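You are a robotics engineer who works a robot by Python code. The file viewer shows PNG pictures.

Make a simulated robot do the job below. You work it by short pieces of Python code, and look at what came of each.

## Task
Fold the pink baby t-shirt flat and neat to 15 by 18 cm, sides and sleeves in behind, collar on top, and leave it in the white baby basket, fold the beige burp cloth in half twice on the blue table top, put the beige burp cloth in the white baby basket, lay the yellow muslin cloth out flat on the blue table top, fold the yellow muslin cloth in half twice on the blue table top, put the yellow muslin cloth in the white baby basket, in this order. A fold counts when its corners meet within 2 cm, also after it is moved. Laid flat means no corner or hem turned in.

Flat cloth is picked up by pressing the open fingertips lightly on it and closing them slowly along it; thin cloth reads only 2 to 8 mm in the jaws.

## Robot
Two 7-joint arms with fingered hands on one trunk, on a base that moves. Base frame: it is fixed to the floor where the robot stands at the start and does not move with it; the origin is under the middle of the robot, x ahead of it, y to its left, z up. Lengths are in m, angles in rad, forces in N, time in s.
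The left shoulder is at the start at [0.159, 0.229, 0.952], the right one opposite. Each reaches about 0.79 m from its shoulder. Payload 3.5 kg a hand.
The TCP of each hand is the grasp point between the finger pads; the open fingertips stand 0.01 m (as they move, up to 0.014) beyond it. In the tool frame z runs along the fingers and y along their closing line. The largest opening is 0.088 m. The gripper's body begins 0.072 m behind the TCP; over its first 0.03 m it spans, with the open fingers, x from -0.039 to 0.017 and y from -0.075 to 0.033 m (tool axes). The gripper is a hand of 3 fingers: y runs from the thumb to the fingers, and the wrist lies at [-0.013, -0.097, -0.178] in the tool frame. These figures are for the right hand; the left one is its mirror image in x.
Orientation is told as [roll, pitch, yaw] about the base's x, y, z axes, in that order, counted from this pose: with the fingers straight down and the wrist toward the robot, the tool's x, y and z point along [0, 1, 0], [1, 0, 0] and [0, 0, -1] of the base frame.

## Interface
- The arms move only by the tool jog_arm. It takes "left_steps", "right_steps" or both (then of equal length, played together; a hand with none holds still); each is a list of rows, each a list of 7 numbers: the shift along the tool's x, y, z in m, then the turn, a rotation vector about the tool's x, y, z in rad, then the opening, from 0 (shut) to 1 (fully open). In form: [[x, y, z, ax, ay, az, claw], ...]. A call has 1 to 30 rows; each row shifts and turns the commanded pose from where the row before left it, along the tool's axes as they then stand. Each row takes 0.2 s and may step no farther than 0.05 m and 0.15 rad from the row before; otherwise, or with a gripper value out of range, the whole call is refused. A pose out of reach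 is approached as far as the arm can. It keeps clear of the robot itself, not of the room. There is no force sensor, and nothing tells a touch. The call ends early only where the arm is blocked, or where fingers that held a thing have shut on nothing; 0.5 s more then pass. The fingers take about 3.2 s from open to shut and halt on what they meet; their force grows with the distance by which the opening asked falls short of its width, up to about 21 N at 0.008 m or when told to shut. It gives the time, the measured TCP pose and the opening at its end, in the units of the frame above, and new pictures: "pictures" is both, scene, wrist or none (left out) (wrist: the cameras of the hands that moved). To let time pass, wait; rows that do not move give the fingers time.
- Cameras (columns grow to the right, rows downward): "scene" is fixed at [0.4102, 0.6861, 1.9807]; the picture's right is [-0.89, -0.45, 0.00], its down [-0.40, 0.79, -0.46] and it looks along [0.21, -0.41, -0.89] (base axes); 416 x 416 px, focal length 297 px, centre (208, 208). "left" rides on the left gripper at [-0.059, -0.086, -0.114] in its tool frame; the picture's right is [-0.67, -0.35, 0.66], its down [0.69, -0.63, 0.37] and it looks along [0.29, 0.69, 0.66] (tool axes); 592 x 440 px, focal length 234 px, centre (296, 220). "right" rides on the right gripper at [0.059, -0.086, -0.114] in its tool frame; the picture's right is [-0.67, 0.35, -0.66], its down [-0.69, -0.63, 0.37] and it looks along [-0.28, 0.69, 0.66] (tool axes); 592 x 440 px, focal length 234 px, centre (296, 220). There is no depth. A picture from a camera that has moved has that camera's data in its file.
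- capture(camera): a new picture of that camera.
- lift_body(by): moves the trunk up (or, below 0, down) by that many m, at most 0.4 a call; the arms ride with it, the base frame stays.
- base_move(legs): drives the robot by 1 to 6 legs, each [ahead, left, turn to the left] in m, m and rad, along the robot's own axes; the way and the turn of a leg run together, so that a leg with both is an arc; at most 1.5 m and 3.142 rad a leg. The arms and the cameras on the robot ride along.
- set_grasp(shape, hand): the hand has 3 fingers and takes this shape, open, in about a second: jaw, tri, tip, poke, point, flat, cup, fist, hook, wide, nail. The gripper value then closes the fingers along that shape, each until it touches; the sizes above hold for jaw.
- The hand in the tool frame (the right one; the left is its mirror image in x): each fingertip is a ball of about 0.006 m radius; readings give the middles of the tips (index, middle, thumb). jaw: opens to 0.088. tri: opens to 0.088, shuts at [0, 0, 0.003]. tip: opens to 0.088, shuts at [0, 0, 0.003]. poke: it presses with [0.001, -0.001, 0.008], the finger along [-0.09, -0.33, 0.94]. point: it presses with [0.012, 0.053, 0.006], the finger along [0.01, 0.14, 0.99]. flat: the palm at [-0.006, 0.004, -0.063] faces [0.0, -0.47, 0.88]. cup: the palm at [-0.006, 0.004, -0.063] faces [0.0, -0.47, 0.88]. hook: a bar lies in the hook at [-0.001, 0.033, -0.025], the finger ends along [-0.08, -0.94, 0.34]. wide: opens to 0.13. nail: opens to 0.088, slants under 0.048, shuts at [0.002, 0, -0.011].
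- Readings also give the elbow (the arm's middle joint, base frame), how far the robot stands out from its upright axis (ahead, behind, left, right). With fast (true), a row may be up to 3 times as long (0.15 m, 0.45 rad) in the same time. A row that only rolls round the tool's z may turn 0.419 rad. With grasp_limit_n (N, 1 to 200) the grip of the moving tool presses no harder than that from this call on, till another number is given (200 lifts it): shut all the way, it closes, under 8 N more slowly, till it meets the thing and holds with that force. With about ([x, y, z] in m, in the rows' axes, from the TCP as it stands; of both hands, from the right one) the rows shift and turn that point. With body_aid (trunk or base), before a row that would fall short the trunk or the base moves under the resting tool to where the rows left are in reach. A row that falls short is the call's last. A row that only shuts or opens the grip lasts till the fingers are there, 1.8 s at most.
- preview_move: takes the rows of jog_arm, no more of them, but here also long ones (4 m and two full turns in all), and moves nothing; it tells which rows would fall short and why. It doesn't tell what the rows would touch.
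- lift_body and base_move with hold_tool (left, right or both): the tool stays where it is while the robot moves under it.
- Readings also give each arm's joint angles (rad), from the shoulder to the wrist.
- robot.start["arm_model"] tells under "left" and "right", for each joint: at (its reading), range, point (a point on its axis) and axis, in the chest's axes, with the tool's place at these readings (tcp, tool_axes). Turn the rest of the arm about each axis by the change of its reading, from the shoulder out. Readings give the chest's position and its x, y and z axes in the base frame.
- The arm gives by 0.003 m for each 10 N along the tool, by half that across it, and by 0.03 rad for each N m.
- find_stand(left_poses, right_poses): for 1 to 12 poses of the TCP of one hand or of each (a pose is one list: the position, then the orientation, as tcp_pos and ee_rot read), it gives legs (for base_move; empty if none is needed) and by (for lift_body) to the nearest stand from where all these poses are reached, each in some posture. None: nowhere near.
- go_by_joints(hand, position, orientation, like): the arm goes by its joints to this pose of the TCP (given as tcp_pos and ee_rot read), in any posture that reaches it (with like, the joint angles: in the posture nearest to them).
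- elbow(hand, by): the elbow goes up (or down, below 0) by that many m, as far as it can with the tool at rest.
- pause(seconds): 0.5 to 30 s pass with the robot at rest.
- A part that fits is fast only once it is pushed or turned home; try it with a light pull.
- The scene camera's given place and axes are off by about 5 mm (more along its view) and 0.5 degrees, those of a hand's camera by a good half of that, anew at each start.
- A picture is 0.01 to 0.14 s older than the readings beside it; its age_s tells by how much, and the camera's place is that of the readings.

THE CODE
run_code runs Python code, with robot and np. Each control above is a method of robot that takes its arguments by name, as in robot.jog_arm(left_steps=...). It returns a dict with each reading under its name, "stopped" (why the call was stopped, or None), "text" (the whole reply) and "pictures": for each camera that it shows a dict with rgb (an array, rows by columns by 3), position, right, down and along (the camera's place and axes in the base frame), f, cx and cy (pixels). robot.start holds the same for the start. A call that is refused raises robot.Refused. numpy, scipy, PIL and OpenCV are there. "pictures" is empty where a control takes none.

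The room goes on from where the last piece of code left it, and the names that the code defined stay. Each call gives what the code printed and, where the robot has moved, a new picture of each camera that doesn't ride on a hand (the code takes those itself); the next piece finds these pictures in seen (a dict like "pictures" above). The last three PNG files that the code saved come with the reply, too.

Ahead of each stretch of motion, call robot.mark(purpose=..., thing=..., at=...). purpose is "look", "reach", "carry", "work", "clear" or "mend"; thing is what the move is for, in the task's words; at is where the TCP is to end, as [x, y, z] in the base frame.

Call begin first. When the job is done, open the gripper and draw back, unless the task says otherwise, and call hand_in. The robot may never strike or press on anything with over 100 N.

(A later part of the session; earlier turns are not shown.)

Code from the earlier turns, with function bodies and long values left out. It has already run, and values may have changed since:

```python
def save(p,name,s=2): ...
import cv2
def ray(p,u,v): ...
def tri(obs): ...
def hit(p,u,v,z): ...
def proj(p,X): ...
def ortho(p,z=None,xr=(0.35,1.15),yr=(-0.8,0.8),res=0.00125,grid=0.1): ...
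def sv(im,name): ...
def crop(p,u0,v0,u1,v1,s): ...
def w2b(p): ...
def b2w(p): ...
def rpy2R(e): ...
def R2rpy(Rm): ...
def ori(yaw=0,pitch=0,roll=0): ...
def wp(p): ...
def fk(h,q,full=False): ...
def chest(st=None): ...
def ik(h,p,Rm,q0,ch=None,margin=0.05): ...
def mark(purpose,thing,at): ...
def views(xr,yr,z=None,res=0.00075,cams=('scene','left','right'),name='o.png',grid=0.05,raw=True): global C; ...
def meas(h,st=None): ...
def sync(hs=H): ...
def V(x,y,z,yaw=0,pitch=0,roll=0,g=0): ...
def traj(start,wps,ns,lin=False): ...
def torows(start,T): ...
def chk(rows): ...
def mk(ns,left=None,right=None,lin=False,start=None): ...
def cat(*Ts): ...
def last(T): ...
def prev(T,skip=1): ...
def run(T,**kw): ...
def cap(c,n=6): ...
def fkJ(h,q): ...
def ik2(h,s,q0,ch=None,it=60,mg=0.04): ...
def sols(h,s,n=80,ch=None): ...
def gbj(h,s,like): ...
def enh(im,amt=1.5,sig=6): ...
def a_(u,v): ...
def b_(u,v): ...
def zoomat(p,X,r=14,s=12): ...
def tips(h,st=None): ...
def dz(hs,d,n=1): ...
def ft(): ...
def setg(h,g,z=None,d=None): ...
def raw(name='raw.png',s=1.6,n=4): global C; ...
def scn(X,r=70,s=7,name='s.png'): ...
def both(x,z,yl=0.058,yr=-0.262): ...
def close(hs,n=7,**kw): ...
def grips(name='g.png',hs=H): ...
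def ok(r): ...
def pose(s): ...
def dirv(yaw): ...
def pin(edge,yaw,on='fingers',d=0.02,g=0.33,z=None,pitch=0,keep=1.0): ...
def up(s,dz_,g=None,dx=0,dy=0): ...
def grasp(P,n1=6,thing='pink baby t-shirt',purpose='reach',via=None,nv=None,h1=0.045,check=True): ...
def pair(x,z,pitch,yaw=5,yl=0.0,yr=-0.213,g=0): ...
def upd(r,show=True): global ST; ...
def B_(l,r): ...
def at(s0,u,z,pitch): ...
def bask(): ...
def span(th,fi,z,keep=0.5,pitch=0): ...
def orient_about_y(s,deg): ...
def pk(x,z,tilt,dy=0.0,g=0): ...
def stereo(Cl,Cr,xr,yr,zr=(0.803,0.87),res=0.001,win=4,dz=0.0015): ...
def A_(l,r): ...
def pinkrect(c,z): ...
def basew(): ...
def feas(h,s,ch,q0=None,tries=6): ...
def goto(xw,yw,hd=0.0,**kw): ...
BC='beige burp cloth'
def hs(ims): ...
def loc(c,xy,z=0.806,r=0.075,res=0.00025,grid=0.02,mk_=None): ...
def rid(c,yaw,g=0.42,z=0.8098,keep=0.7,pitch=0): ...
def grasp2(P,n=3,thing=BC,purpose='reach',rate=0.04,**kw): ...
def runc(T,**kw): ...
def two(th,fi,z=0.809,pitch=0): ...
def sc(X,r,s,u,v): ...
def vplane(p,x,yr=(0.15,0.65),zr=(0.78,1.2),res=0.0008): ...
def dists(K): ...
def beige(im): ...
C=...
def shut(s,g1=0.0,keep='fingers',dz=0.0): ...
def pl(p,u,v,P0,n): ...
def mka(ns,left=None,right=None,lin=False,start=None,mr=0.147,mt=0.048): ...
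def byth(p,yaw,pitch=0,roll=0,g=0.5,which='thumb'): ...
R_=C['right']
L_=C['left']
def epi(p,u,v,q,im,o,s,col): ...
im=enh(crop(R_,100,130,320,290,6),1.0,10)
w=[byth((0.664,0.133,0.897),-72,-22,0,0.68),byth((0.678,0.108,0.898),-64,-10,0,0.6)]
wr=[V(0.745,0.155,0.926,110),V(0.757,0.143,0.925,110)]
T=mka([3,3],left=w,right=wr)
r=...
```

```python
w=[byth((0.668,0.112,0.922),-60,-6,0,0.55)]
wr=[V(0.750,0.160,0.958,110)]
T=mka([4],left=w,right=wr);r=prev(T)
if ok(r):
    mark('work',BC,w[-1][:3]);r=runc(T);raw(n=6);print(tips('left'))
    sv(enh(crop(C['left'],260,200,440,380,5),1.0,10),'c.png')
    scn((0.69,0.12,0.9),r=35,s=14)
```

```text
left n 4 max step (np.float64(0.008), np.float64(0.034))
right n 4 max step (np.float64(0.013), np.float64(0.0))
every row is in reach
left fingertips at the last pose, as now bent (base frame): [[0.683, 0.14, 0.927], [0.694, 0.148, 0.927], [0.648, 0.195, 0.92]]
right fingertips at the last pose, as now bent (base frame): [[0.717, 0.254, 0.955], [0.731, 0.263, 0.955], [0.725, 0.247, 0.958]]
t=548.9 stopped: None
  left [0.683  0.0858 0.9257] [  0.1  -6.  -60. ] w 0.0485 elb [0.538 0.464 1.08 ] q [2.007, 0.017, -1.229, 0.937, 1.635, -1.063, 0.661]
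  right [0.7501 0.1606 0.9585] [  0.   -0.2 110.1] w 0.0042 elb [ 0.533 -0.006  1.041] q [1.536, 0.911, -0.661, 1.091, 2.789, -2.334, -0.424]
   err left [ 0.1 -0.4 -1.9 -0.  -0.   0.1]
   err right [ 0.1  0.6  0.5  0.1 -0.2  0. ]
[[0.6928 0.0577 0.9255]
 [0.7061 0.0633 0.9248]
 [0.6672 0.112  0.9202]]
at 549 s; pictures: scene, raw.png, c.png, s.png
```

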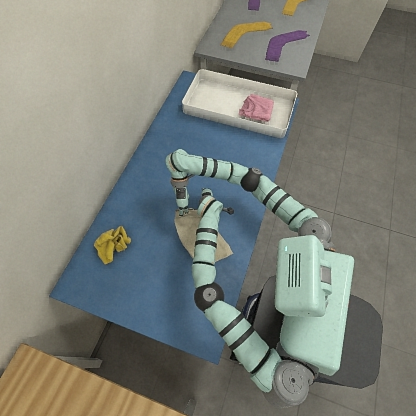

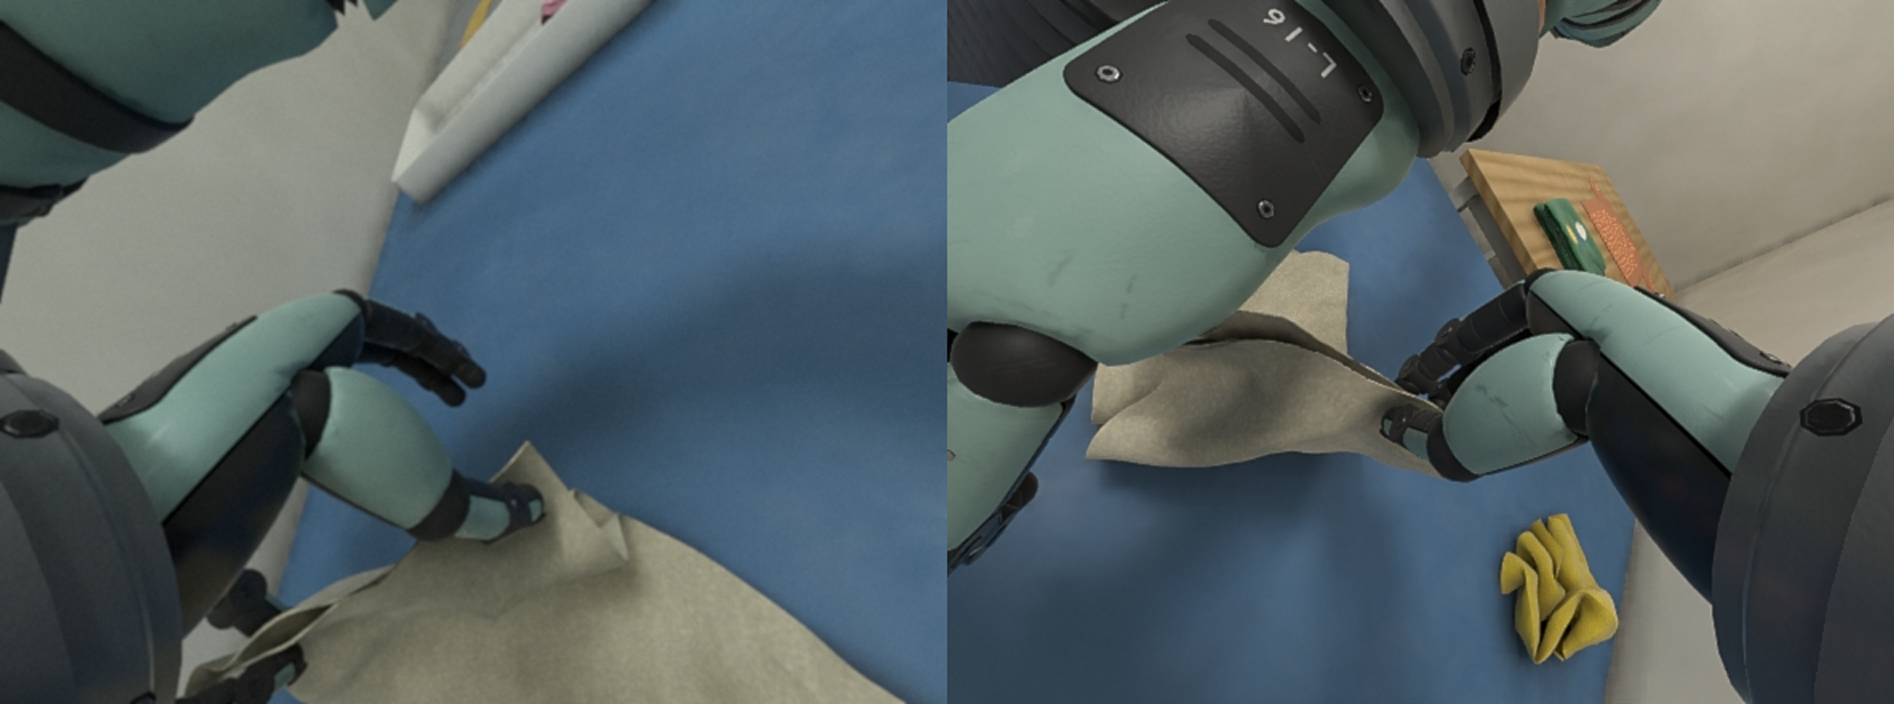

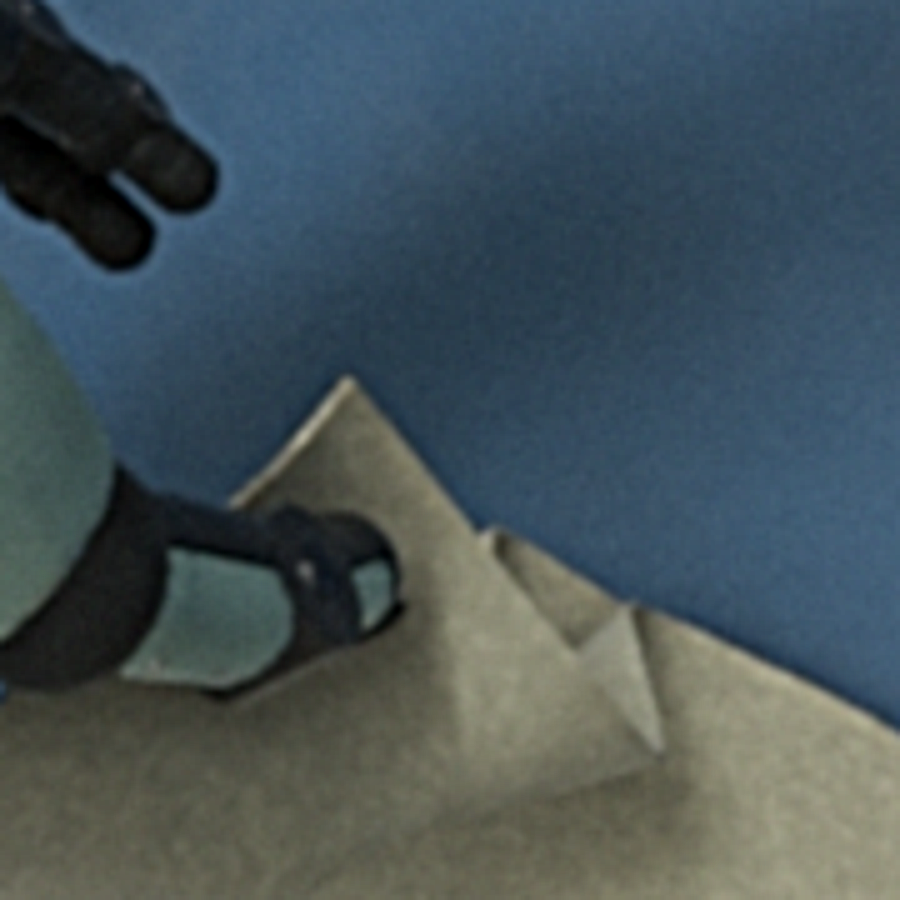

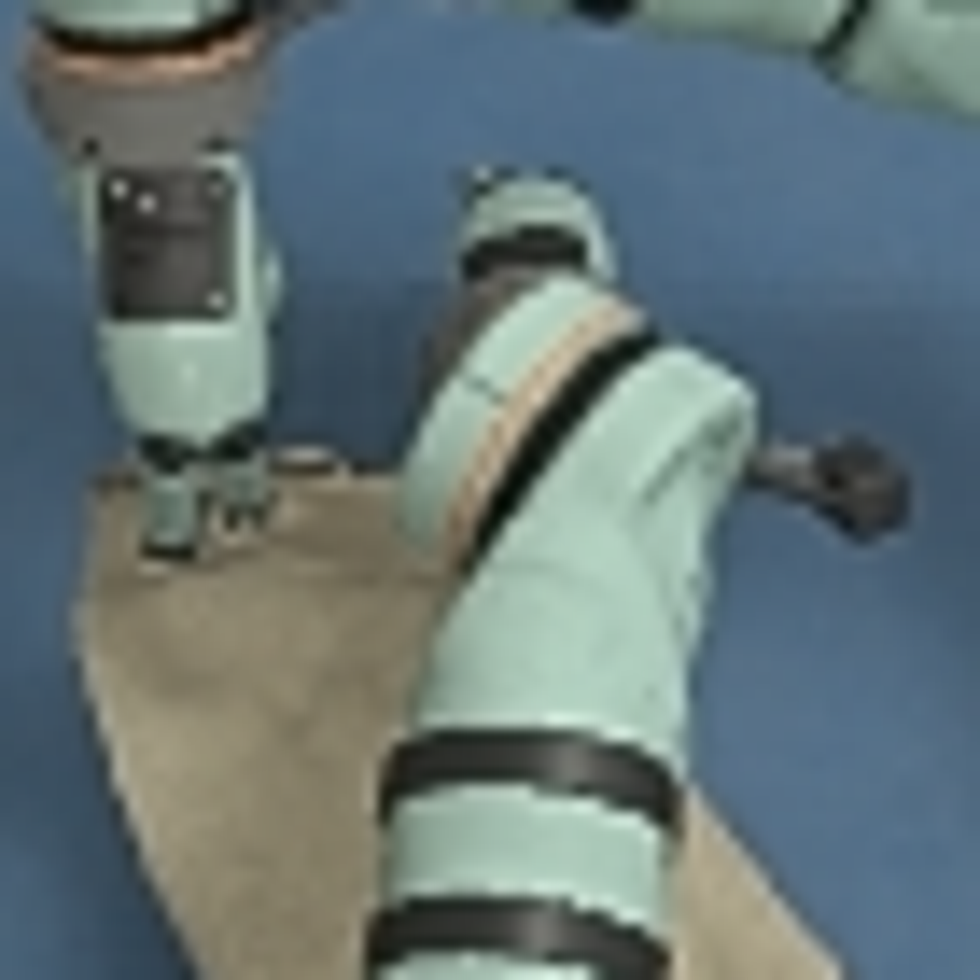

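```python
L_=C['left'];th=np.array([0.6672,0.112,0.9202]);n_=np.r_[dirv(-55),0]
for off in (0.007,0.015,0.025):
    print(off,{k:pl(L_,260+u/5,200+v/5,th+off*n_,n_).round(3).tolist() for k,(u,v) in {'D':(350,377),'top':(232,503),'near':(480,538),'near2':(578,655)}.items()})
print(pl(L_,415/1.6,543/1.6,th+0.007*n_,n_),pl(L_,300/1.6,612/1.6,np.array([0.75,0.16,0.958]),n_))
R_=C['right']
for z in (0.92,0.93,0.94,0.95):print(z,hit(R_,(1215-947)/1.6,325/1.6,z),hit(R_,(1170-947)/1.6,347/1.6,z),hit(R_,(1260-947)/1.6,340/1.6,z))
```

```text
0.007 {'D': [0.66, 0.098, 0.93], 'top': [0.677, 0.11, 0.929], 'near': [0.67, 0.106, 0.886], 'near2': [0.682, 0.114, 0.84]}
0.015 {'D': [0.668, 0.094, 0.919], 'top': [0.686, 0.107, 0.919], 'near': [0.679, 0.102, 0.872], 'near2': [0.692, 0.111, 0.82]}
0.025 {'D': [0.677, 0.089, 0.907], 'top': [0.698, 0.103, 0.906], 'near': [0.691, 0.098, 0.853], 'near2': [0.704, 0.107, 0.796]}
[0.7067 0.1311 0.9347] [0.7454 0.1568 0.9527]
0.92 [0.6762 0.1326 0.92  ] [0.6792 0.1136 0.92  ] [0.6886 0.1463 0.92  ]
0.93 [0.6794 0.1278 0.93  ] [0.6822 0.1101 0.93  ] [0.691  0.1407 0.93  ]
0.94 [0.6826 0.1231 0.94  ] [0.6852 0.1066 0.94  ] [0.6933 0.135  0.94  ]
0.95 [0.6857 0.1183 0.95  ] [0.6881 0.1031 0.95  ] [0.6957 0.1294 0.95  ]
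at 549 s; pictures: none, as the robot has not moved
```

```python
a=byth((0.680,0.124,0.900),-58,0,0,0.5);b=byth((0.682,0.122,0.900),-58,-4,0,0.0)
T=mka([3],left=[a]);T=cat(T,mk([8],left=[b],lin=True,start=last(T)));T=cat(T,{'left':np.array([b])});r=prev(T)
if ok(r):
    mark('reach',BC,b[:3]);r=runc(T);ft();raw(n=6)
    sv(np.hstack([enh(crop(C['left'],220,170,400,350,5),1.0,10),enh(crop(C['right'],60,130,240,310,5),1.0,10)]),'c.png')
```

```text
left n 12 max step (np.float64(0.015), np.float64(0.053))
left hand would fall short: row 3 (row 3: the arm would meet the robot's body; short by 0.008 m and 0.035 rad; another posture of the arm reaches the last pose; with body_aid the robot looks for a place from which the rows are in reach)
left fingertips at the last pose, as now bent (base frame): [[0.68, 0.174, 0.901], [0.693, 0.182, 0.9], [0.647, 0.224, 0.897]]
at 549 s; pictures: scene
```

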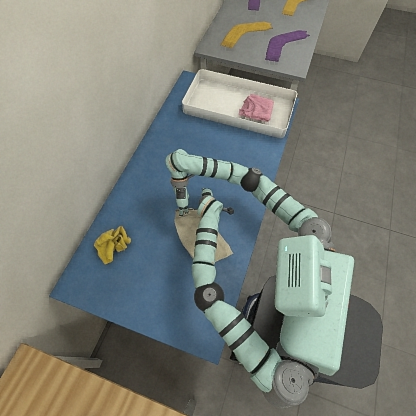

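```python
for yaw,pit,rol in [(-60,-10,0),(-66,-8,0),(-60,-6,8),(-60,-6,-8)]:
    a=byth((0.679,0.123,0.901),yaw,pit,rol,0.5);b=byth((0.681,0.121,0.901),yaw,pit-2,rol,0.0)
    T=mka([3],left=[a]);T=cat(T,mk([8],left=[b],lin=True,start=last(T)));print(yaw,pit,rol);r=prev(T)
print(ori(-60,-6,8)[:,2])
```

```text
-60 -10 0
left n 11 max step (np.float64(0.012), np.float64(0.034))
every row is in reach
left fingertips at the last pose, as now bent (base frame): [[0.678, 0.173, 0.907], [0.69, 0.18, 0.906], [0.647, 0.223, 0.894]]
-66 -8 0
left n 11 max step (np.float64(0.012), np.float64(0.053))
every row is in reach
left fingertips at the last pose, as now bent (base frame): [[0.675, 0.171, 0.906], [0.688, 0.177, 0.905], [0.649, 0.224, 0.895]]
-60 -6 8
left n 11 max step (np.float64(0.013), np.float64(0.067))
every row is in reach
left fingertips at the last pose, as now bent (base frame): [[0.678, 0.173, 0.904], [0.691, 0.18, 0.905], [0.646, 0.223, 0.896]]
-60 -6 -8
left n 11 max step (np.float64(0.013), np.float64(0.067))
every row is in reach
left fingertips at the last pose, as now bent (base frame): [[0.678, 0.173, 0.905], [0.691, 0.179, 0.902], [0.646, 0.223, 0.896]]
[ 0.1723 -0.0201 -0.9848]
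at 549 s; pictures: scene
```

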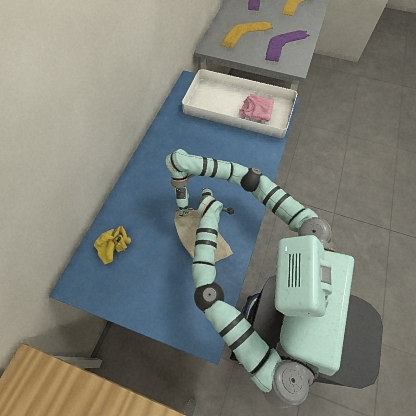

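```python
a=byth((0.679,0.123,0.900),-60,-5,9,0.5);b=byth((0.681,0.121,0.900),-60,-8,9,0.0)
T=mka([3],left=[a]);T=cat(T,mk([8],left=[b],lin=True,start=last(T)));T=cat(T,{'left':np.array([b])});r=prev(T)
if ok(r):
    mark('reach',BC,b[:3]);r=runc(T);ft();raw(n=6)
    sv(np.hstack([enh(crop(C['left'],220,170,400,350,5),1.0,10),enh(crop(C['right'],60,130,240,310,5),1.0,10)]),'c.png')
```

```text
left n 12 max step (np.float64(0.013), np.float64(0.076))
every row is in reach
left fingertips at the last pose, as now bent (base frame): [[0.678, 0.173, 0.903], [0.691, 0.18, 0.904], [0.646, 0.223, 0.895]]
t=551.8 stopped: None
  left [0.6838 0.115  0.9023] [  8.9  -7.8 -59.9] w 0.0 elb [0.552 0.495 1.085] q [2.002, 0.131, -1.372, 1.199, 1.412, -1.035, 0.894]
  right [0.7503 0.1603 0.9585] [  0.   -0.2 110.1] w 0.0042 elb [ 0.533 -0.006  1.041] q [1.536, 0.911, -0.661, 1.089, 2.791, -2.334, -0.424]
   err left [ 0.3 -0.9 -1.   0.1  0.2 -0.1]
   left [-0.0047  0.006   0.0039  0.0097  0.0037  0.0052  0.0007 -0.0077  0.0031] tipz [0.8986 0.8992 0.8983]
   right [ 0.0055  0.0071  0.0034 -0.0107  0.0084  0.0032  0.0021 -0.0034  0.001 ] tipz [0.9551 0.9553 0.9575]
at 553 s; pictures: scene, raw.png, c.png
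```

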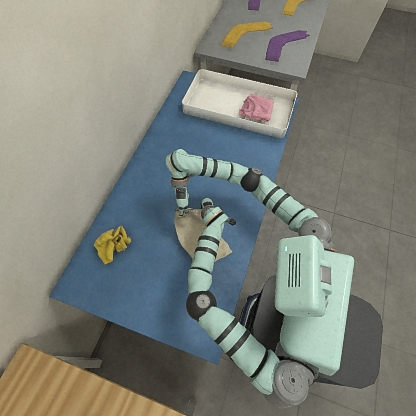

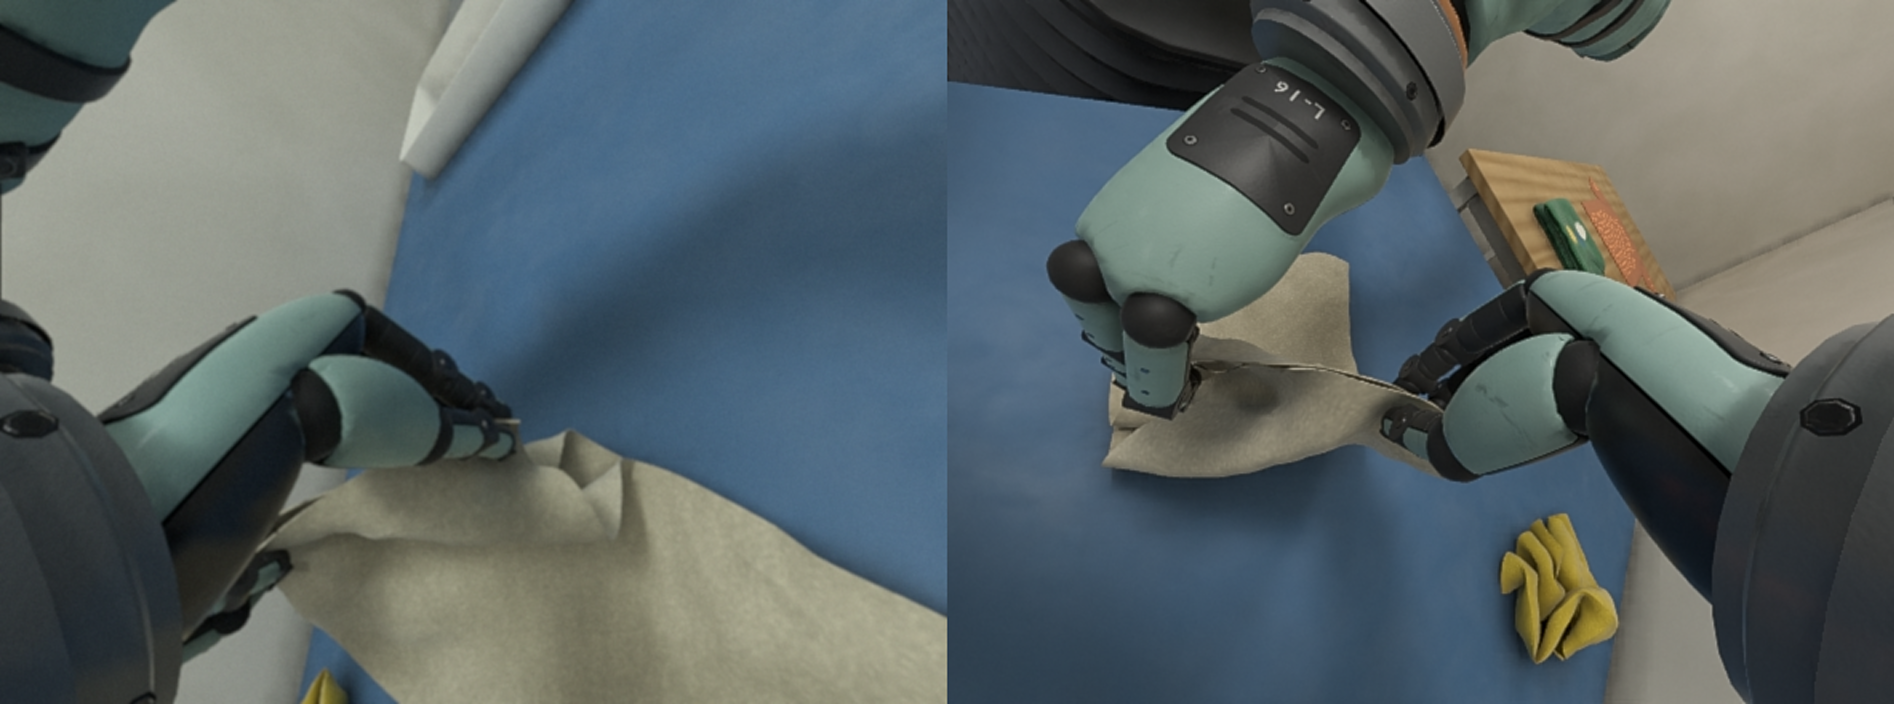

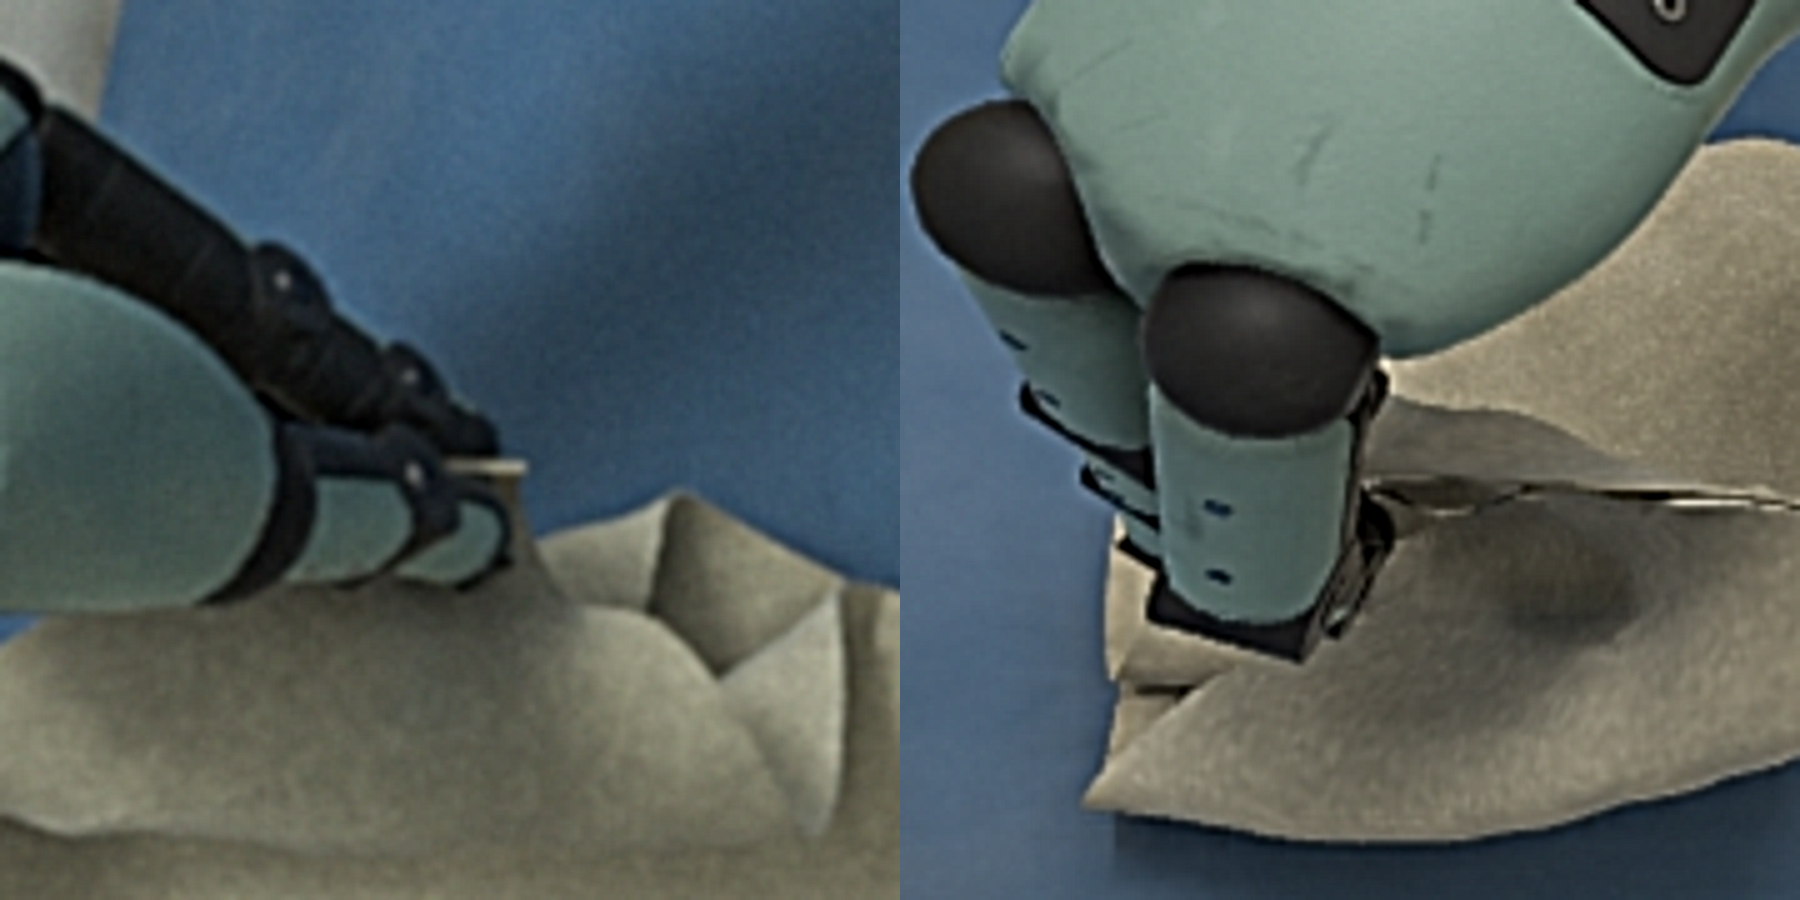

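```python
r=robot.capture(camera='left');print(r['text'][:900])
raw(n=8)
sv(np.hstack([enh(crop(C['left'],280,235,350,305,13),0.8,14),enh(crop(C['right'],125,200,195,270,13),0.8,14)]),'c.png')
```

```text
taken
at 553 s; pictures: raw.png, c.png
```

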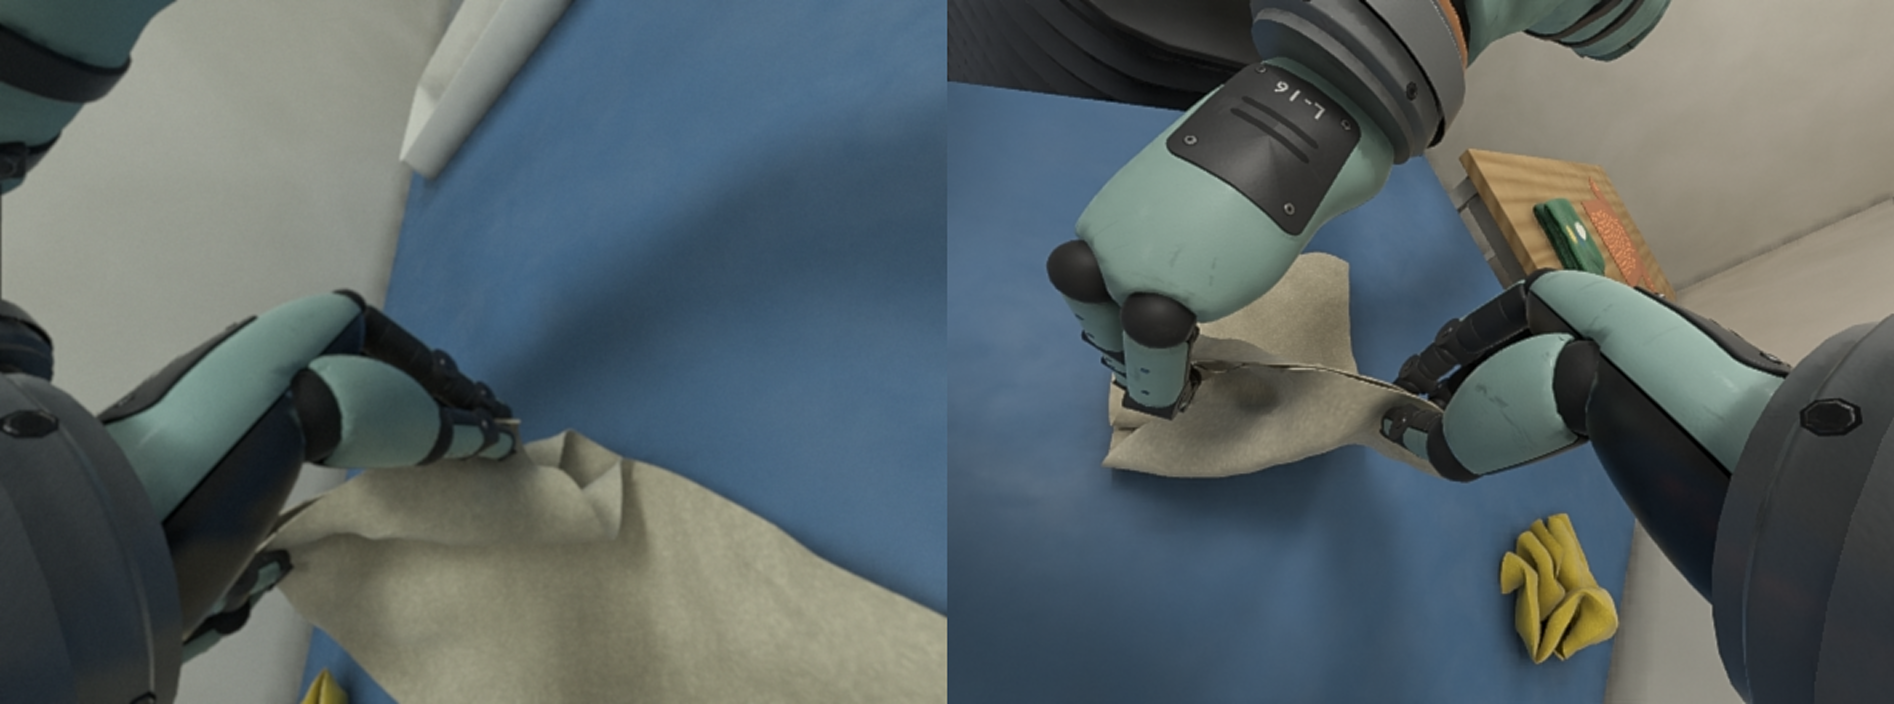

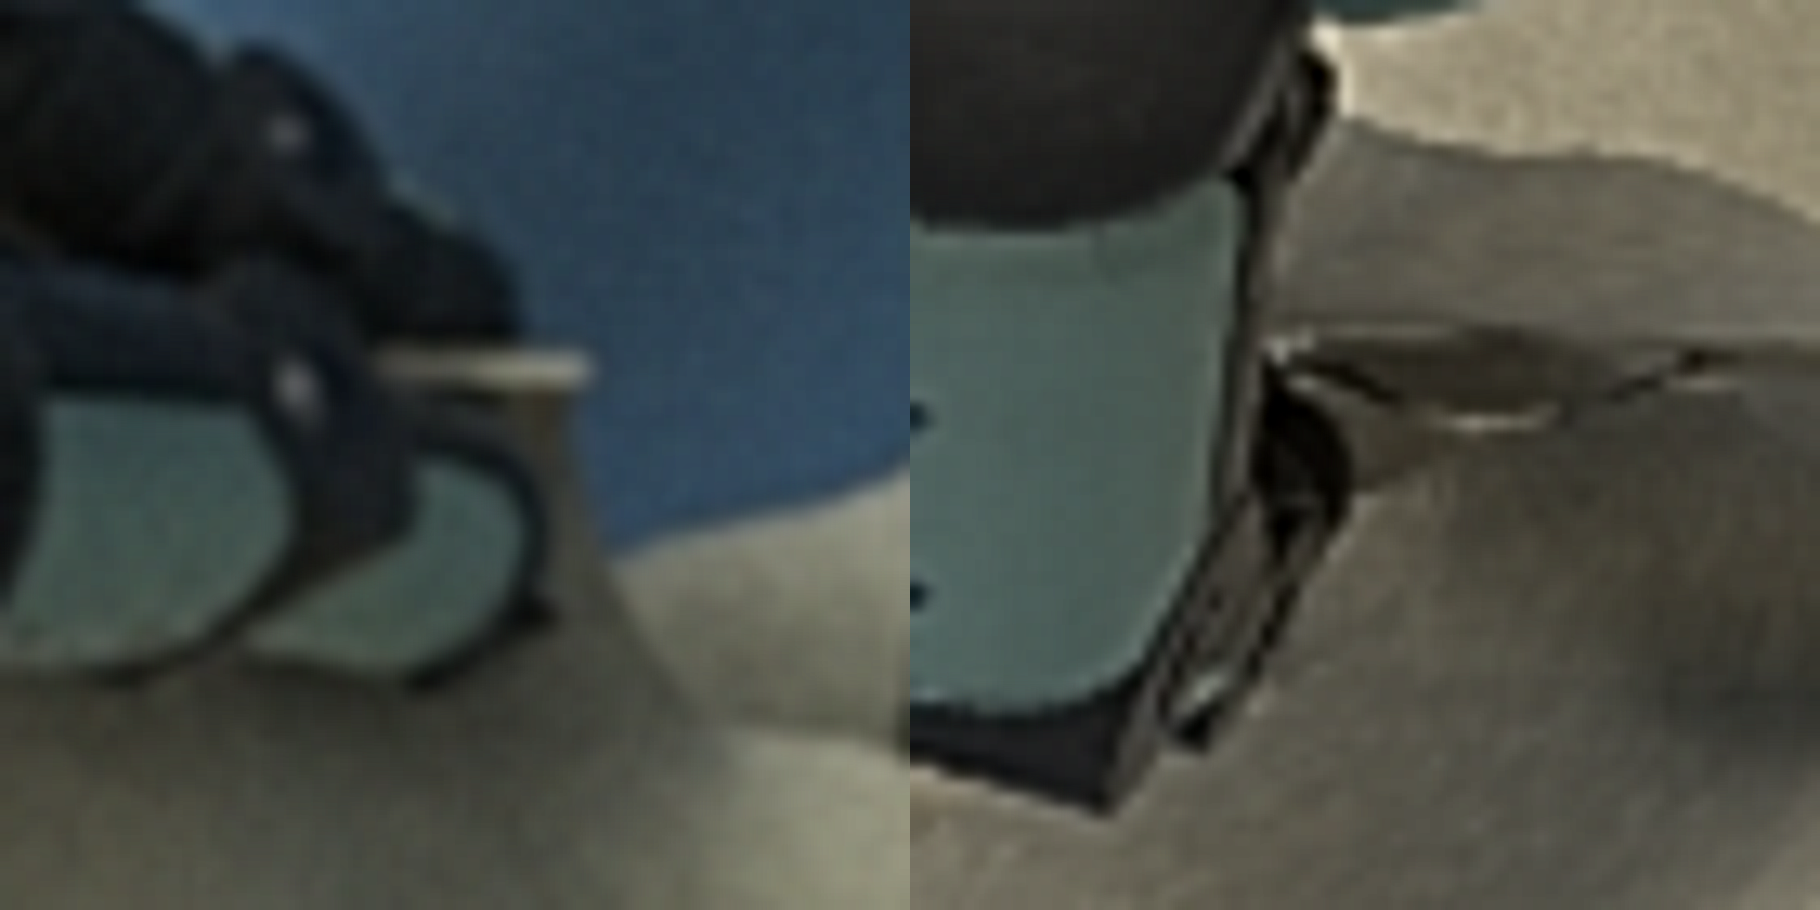

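```python
w=[V(0.662,0.112,0.945,-56,-8,9,0)];wr=[V(0.742,0.172,0.952,110)]
T=mka([5],left=w,right=wr);r=prev(T)
if ok(r):
    mark('work',BC,w[-1][:3]);r=runc(T);ft();raw(n=6)
    sv(np.hstack([enh(crop(C['left'],260,200,440,380,5),1.0,10),enh(crop(C['right'],60,130,240,310,5),1.0,10)]),'c.png')
```

```text
left n 5 max step (np.float64(0.014), np.float64(0.021))
right n 5 max step (np.float64(0.005), np.float64(0.0))
every row is in reach
left fingertips at the last pose, as now bent (base frame): [[0.643, 0.184, 0.94], [0.649, 0.2, 0.942], [0.64, 0.195, 0.939]]
right fingertips at the last pose, as now bent (base frame): [[0.708, 0.265, 0.949], [0.721, 0.274, 0.949], [0.716, 0.258, 0.952]]
t=554.1 stopped: None
  left [0.663  0.112  0.9438] [  9.2  -7.7 -56. ] w 0.0 elb [0.545 0.49  1.116] q [2.101, 0.14, -1.344, 1.257, 1.47, -1.166, 1.058]
  right [0.7424 0.1721 0.9522] [  0.1  -0.2 110.1] w 0.0042 elb [ 0.531 -0.008  1.033] q [1.504, 0.911, -0.648, 1.162, 2.756, -2.285, -0.41]
   err left [ 1.  -0.  -1.2 -0.   0.3  0.2]
   err right [ 0.4  0.1  0.2  0.1 -0.2  0.1]
   left [-0.0061  0.005   0.004   0.0103 -0.0024  0.0025 -0.0014 -0.0035  0.0036] tipz [0.9396 0.9427 0.9396]
   right [ 0.0055  0.0071  0.0034 -0.0107  0.0084  0.0032  0.0021 -0.0034  0.001 ] tipz [0.9488 0.949  0.9512]
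at 554 s; pictures: scene, raw.png, c.png
```

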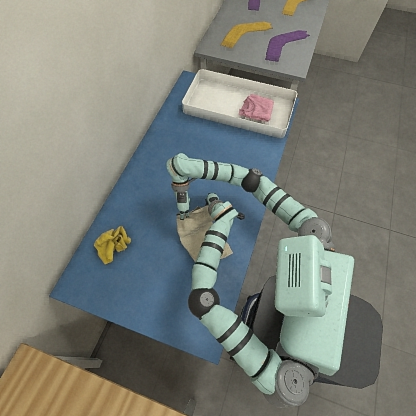

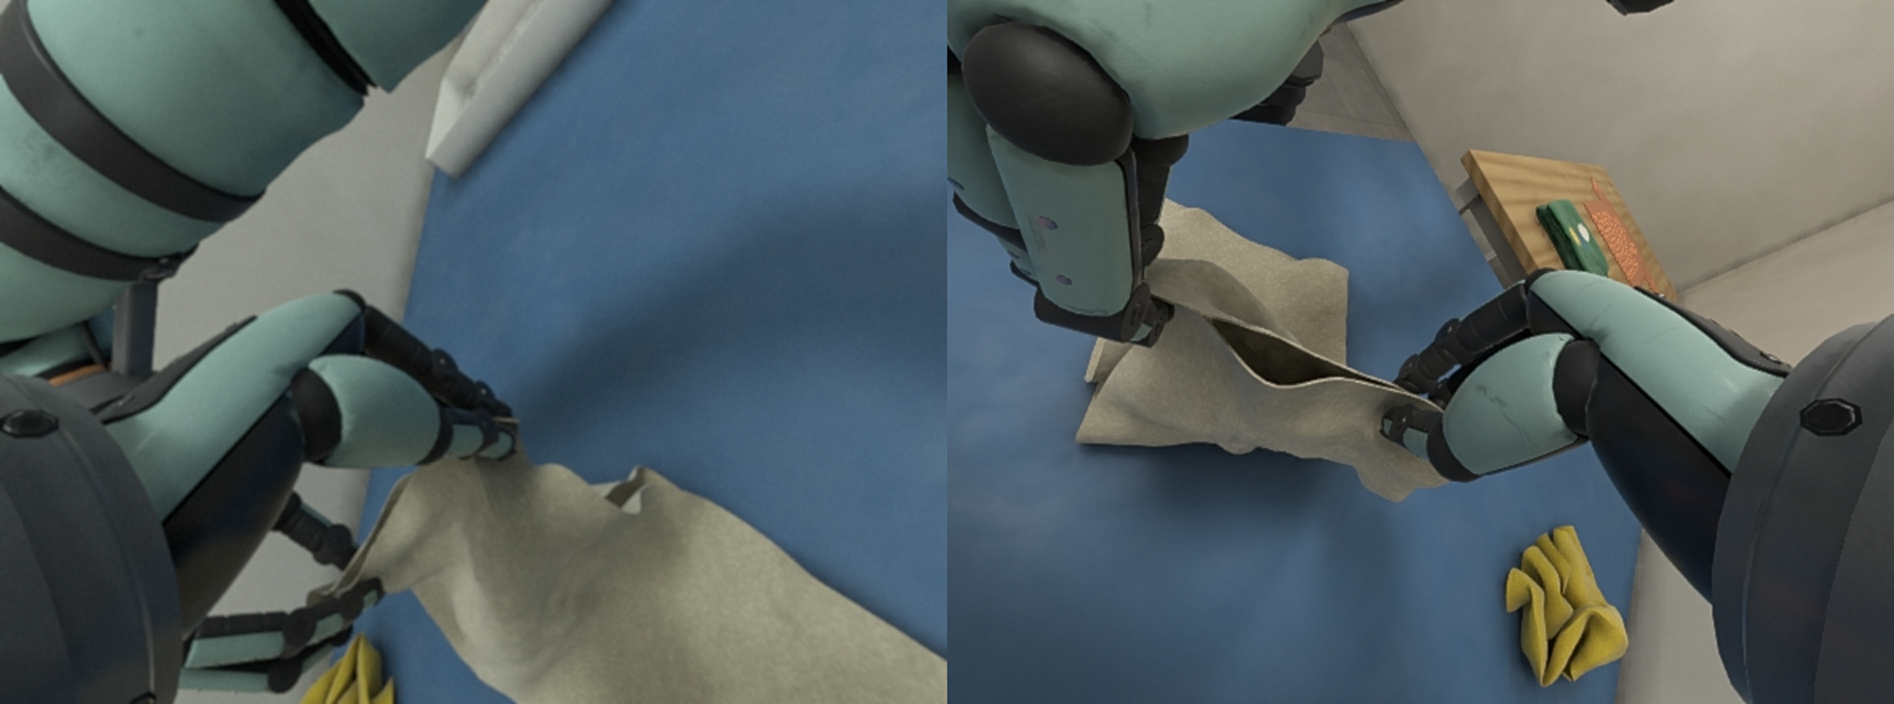

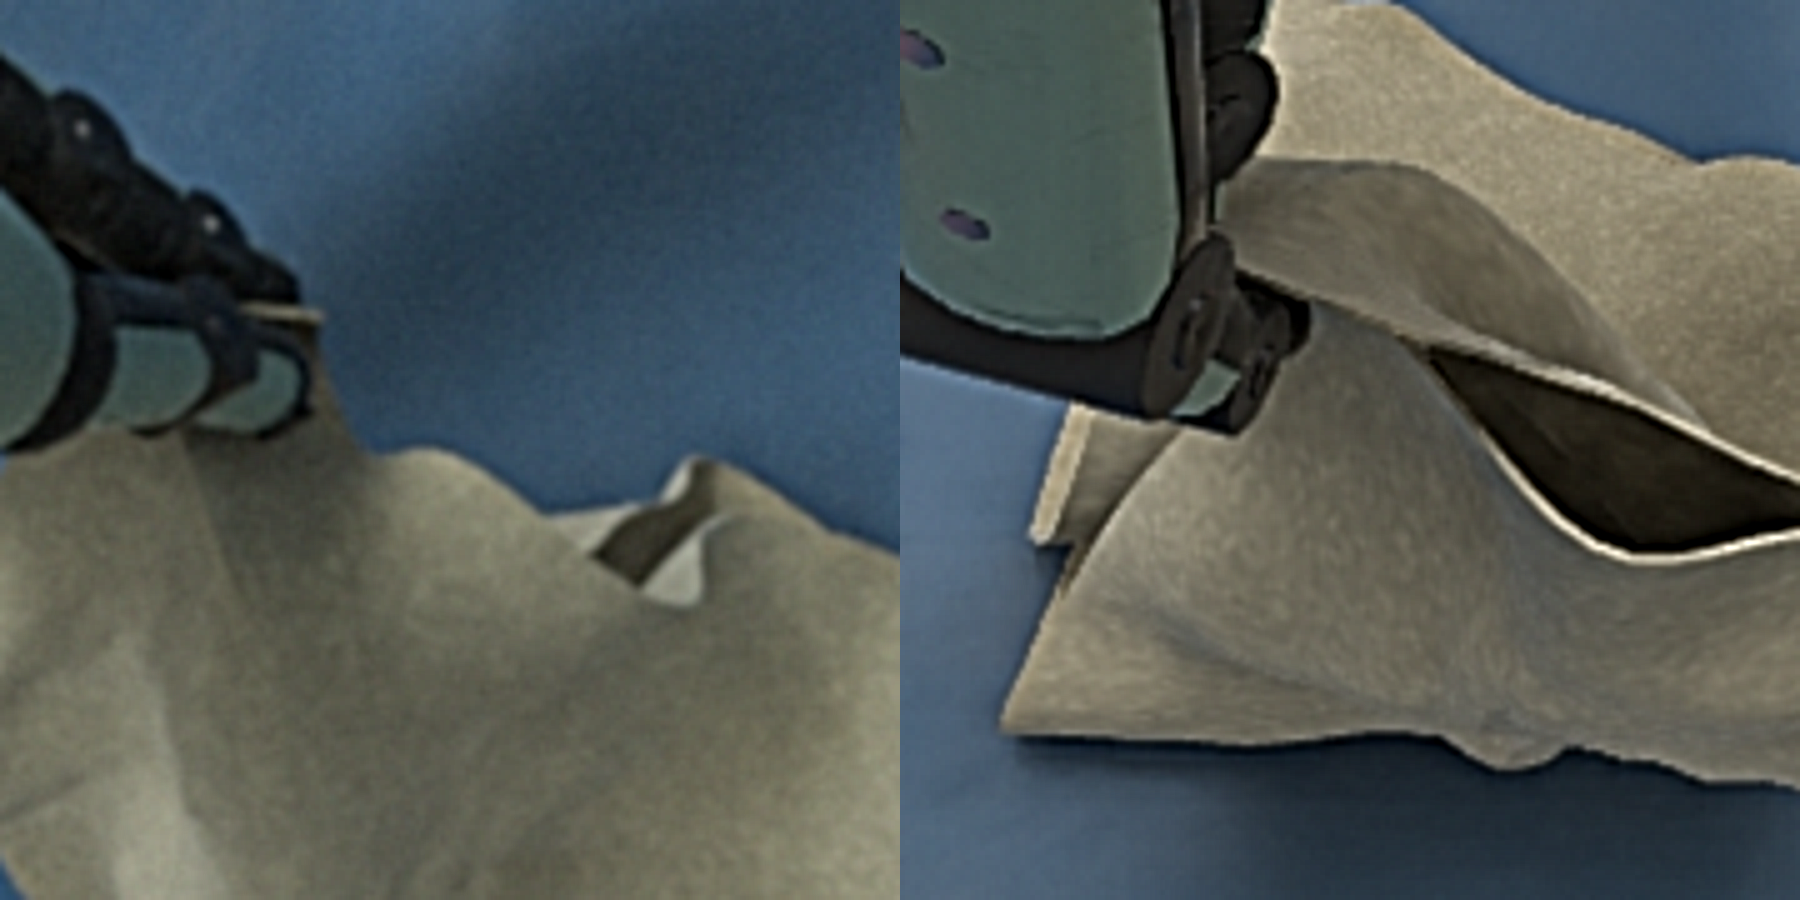

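```python
sv(hs([enh(loc(c,(0.63,0.21),r=0.15,res=0.0005)) for c in ('scene','right','left')]),'o.png')
K_=np.array([0.518,0.222]);e1=dirv(44);e2=dirv(-46)
def FL(s,h,t=0.010,yaw=-50,pitch=0,roll=0): return V(*(K_+t*e1+s*e2),0.803+h,yaw,pitch,roll,0)
def FR(s,h,t=0.121,yaw=110,pitch=0): return V(*(K_+t*e1+s*e2),0.803+h,yaw,pitch,0,0)
wl=[FL(0.160,0.168,yaw=-52,pitch=-5,roll=6),FL(0.112,0.150,roll=4),FL(0.062,0.108,roll=2),FL(0.022,0.050)]
wr=[FR(0.162,0.148),FR(0.122,0.132),FR(0.078,0.095),FR(0.044,0.046)]
T=mka([3,3,3,4],left=wl,right=wr);r=prev(T)
print(np.linalg.norm(T['left'][:,:3]-T['right'][:,:3],axis=1).round(3))
```

```text
left n 13 max step (np.float64(0.023), np.float64(0.041))
right n 13 max step (np.float64(0.021), np.float64(0.0))
every row is in reach
left fingertips at the last pose, as now bent (base frame): [[0.51, 0.27, 0.848], [0.516, 0.286, 0.849], [0.507, 0.28, 0.848]]
right fingertips at the last pose, as now bent (base frame): [[0.589, 0.354, 0.846], [0.603, 0.362, 0.846], [0.597, 0.347, 0.849]]
[0.102 0.107 0.113 0.115 0.114 0.113 0.113 0.113 0.113 0.113 0.113 0.113 0.113]
at 554 s; pictures: scene, o.png
```

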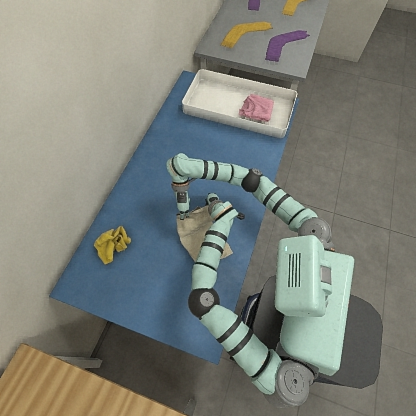

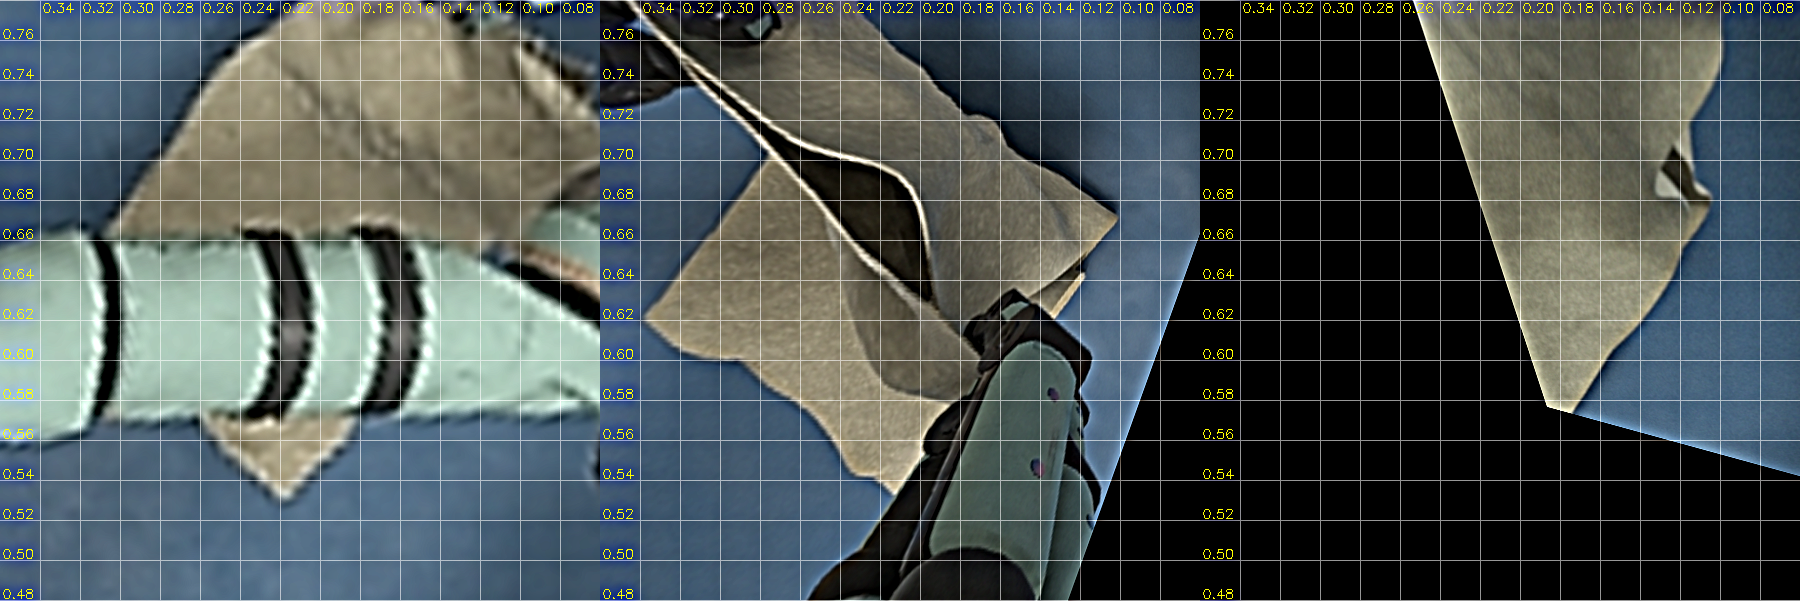

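```python
K_=np.array([0.528,0.215]);e1=dirv(45);e2=dirv(-45)
wl=[FL(0.160,0.168,yaw=-52,pitch=-5,roll=6),FL(0.112,0.150,roll=4),FL(0.062,0.106,roll=2),FL(0.024,0.050)]
wr=[FR(0.162,0.148),FR(0.122,0.132),FR(0.078,0.093),FR(0.046,0.046)]
T=mka([3,3,3,4],left=wl,right=wr);r=prev(T)
if ok(r):
    mark('work',BC,wl[-1][:3]);r=runc(T);ft();raw(n=6)
    sv(hs([enh(loc(c,(0.62,0.21),r=0.14,res=0.0004)) for c in ('left','right')]),'o.png')
```

```text
left n 13 max step (np.float64(0.024), np.float64(0.041))
right n 13 max step (np.float64(0.021), np.float64(0.0))
every row is in reach
left fingertips at the last pose, as now bent (base frame): [[0.523, 0.263, 0.848], [0.528, 0.28, 0.849], [0.519, 0.273, 0.848]]
right fingertips at the last pose, as now bent (base frame): [[0.6, 0.349, 0.846], [0.614, 0.357, 0.846], [0.608, 0.342, 0.849]]
t=557.2 stopped: None
  left [0.5535 0.2054 0.8521] [  0.2  -0.1 -50.3] w 0.0 elb [0.569 0.559 1.096] q [1.984, 0.353, -1.485, 1.887, 1.358, -1.281, 1.649]
  right [0.6448 0.2683 0.8499] [  0.1  -0.2 110.1] w 0.004 elb [ 0.501 -0.016  0.935] q [1.154, 0.819, -0.585, 1.745, 2.344, -1.901, -0.291]
   err left [ 1.5  0.3 -0.9 -0.3 -0.1  0.2]
   err right [-1.3  0.3  0.9  0.1 -0.2  0.1]
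   left [-0.0057  0.0063  0.0037  0.0098 -0.0005  0.0038 -0.0014 -0.0035  0.0036] tipz [0.8484 0.8483 0.8485]
   right [ 0.0055  0.0071  0.0034 -0.0097  0.0064  0.0017  0.0021 -0.0034  0.001 ] tipz [0.8465 0.8482 0.8489]
at 557 s; pictures: scene, raw.png, o.png
```

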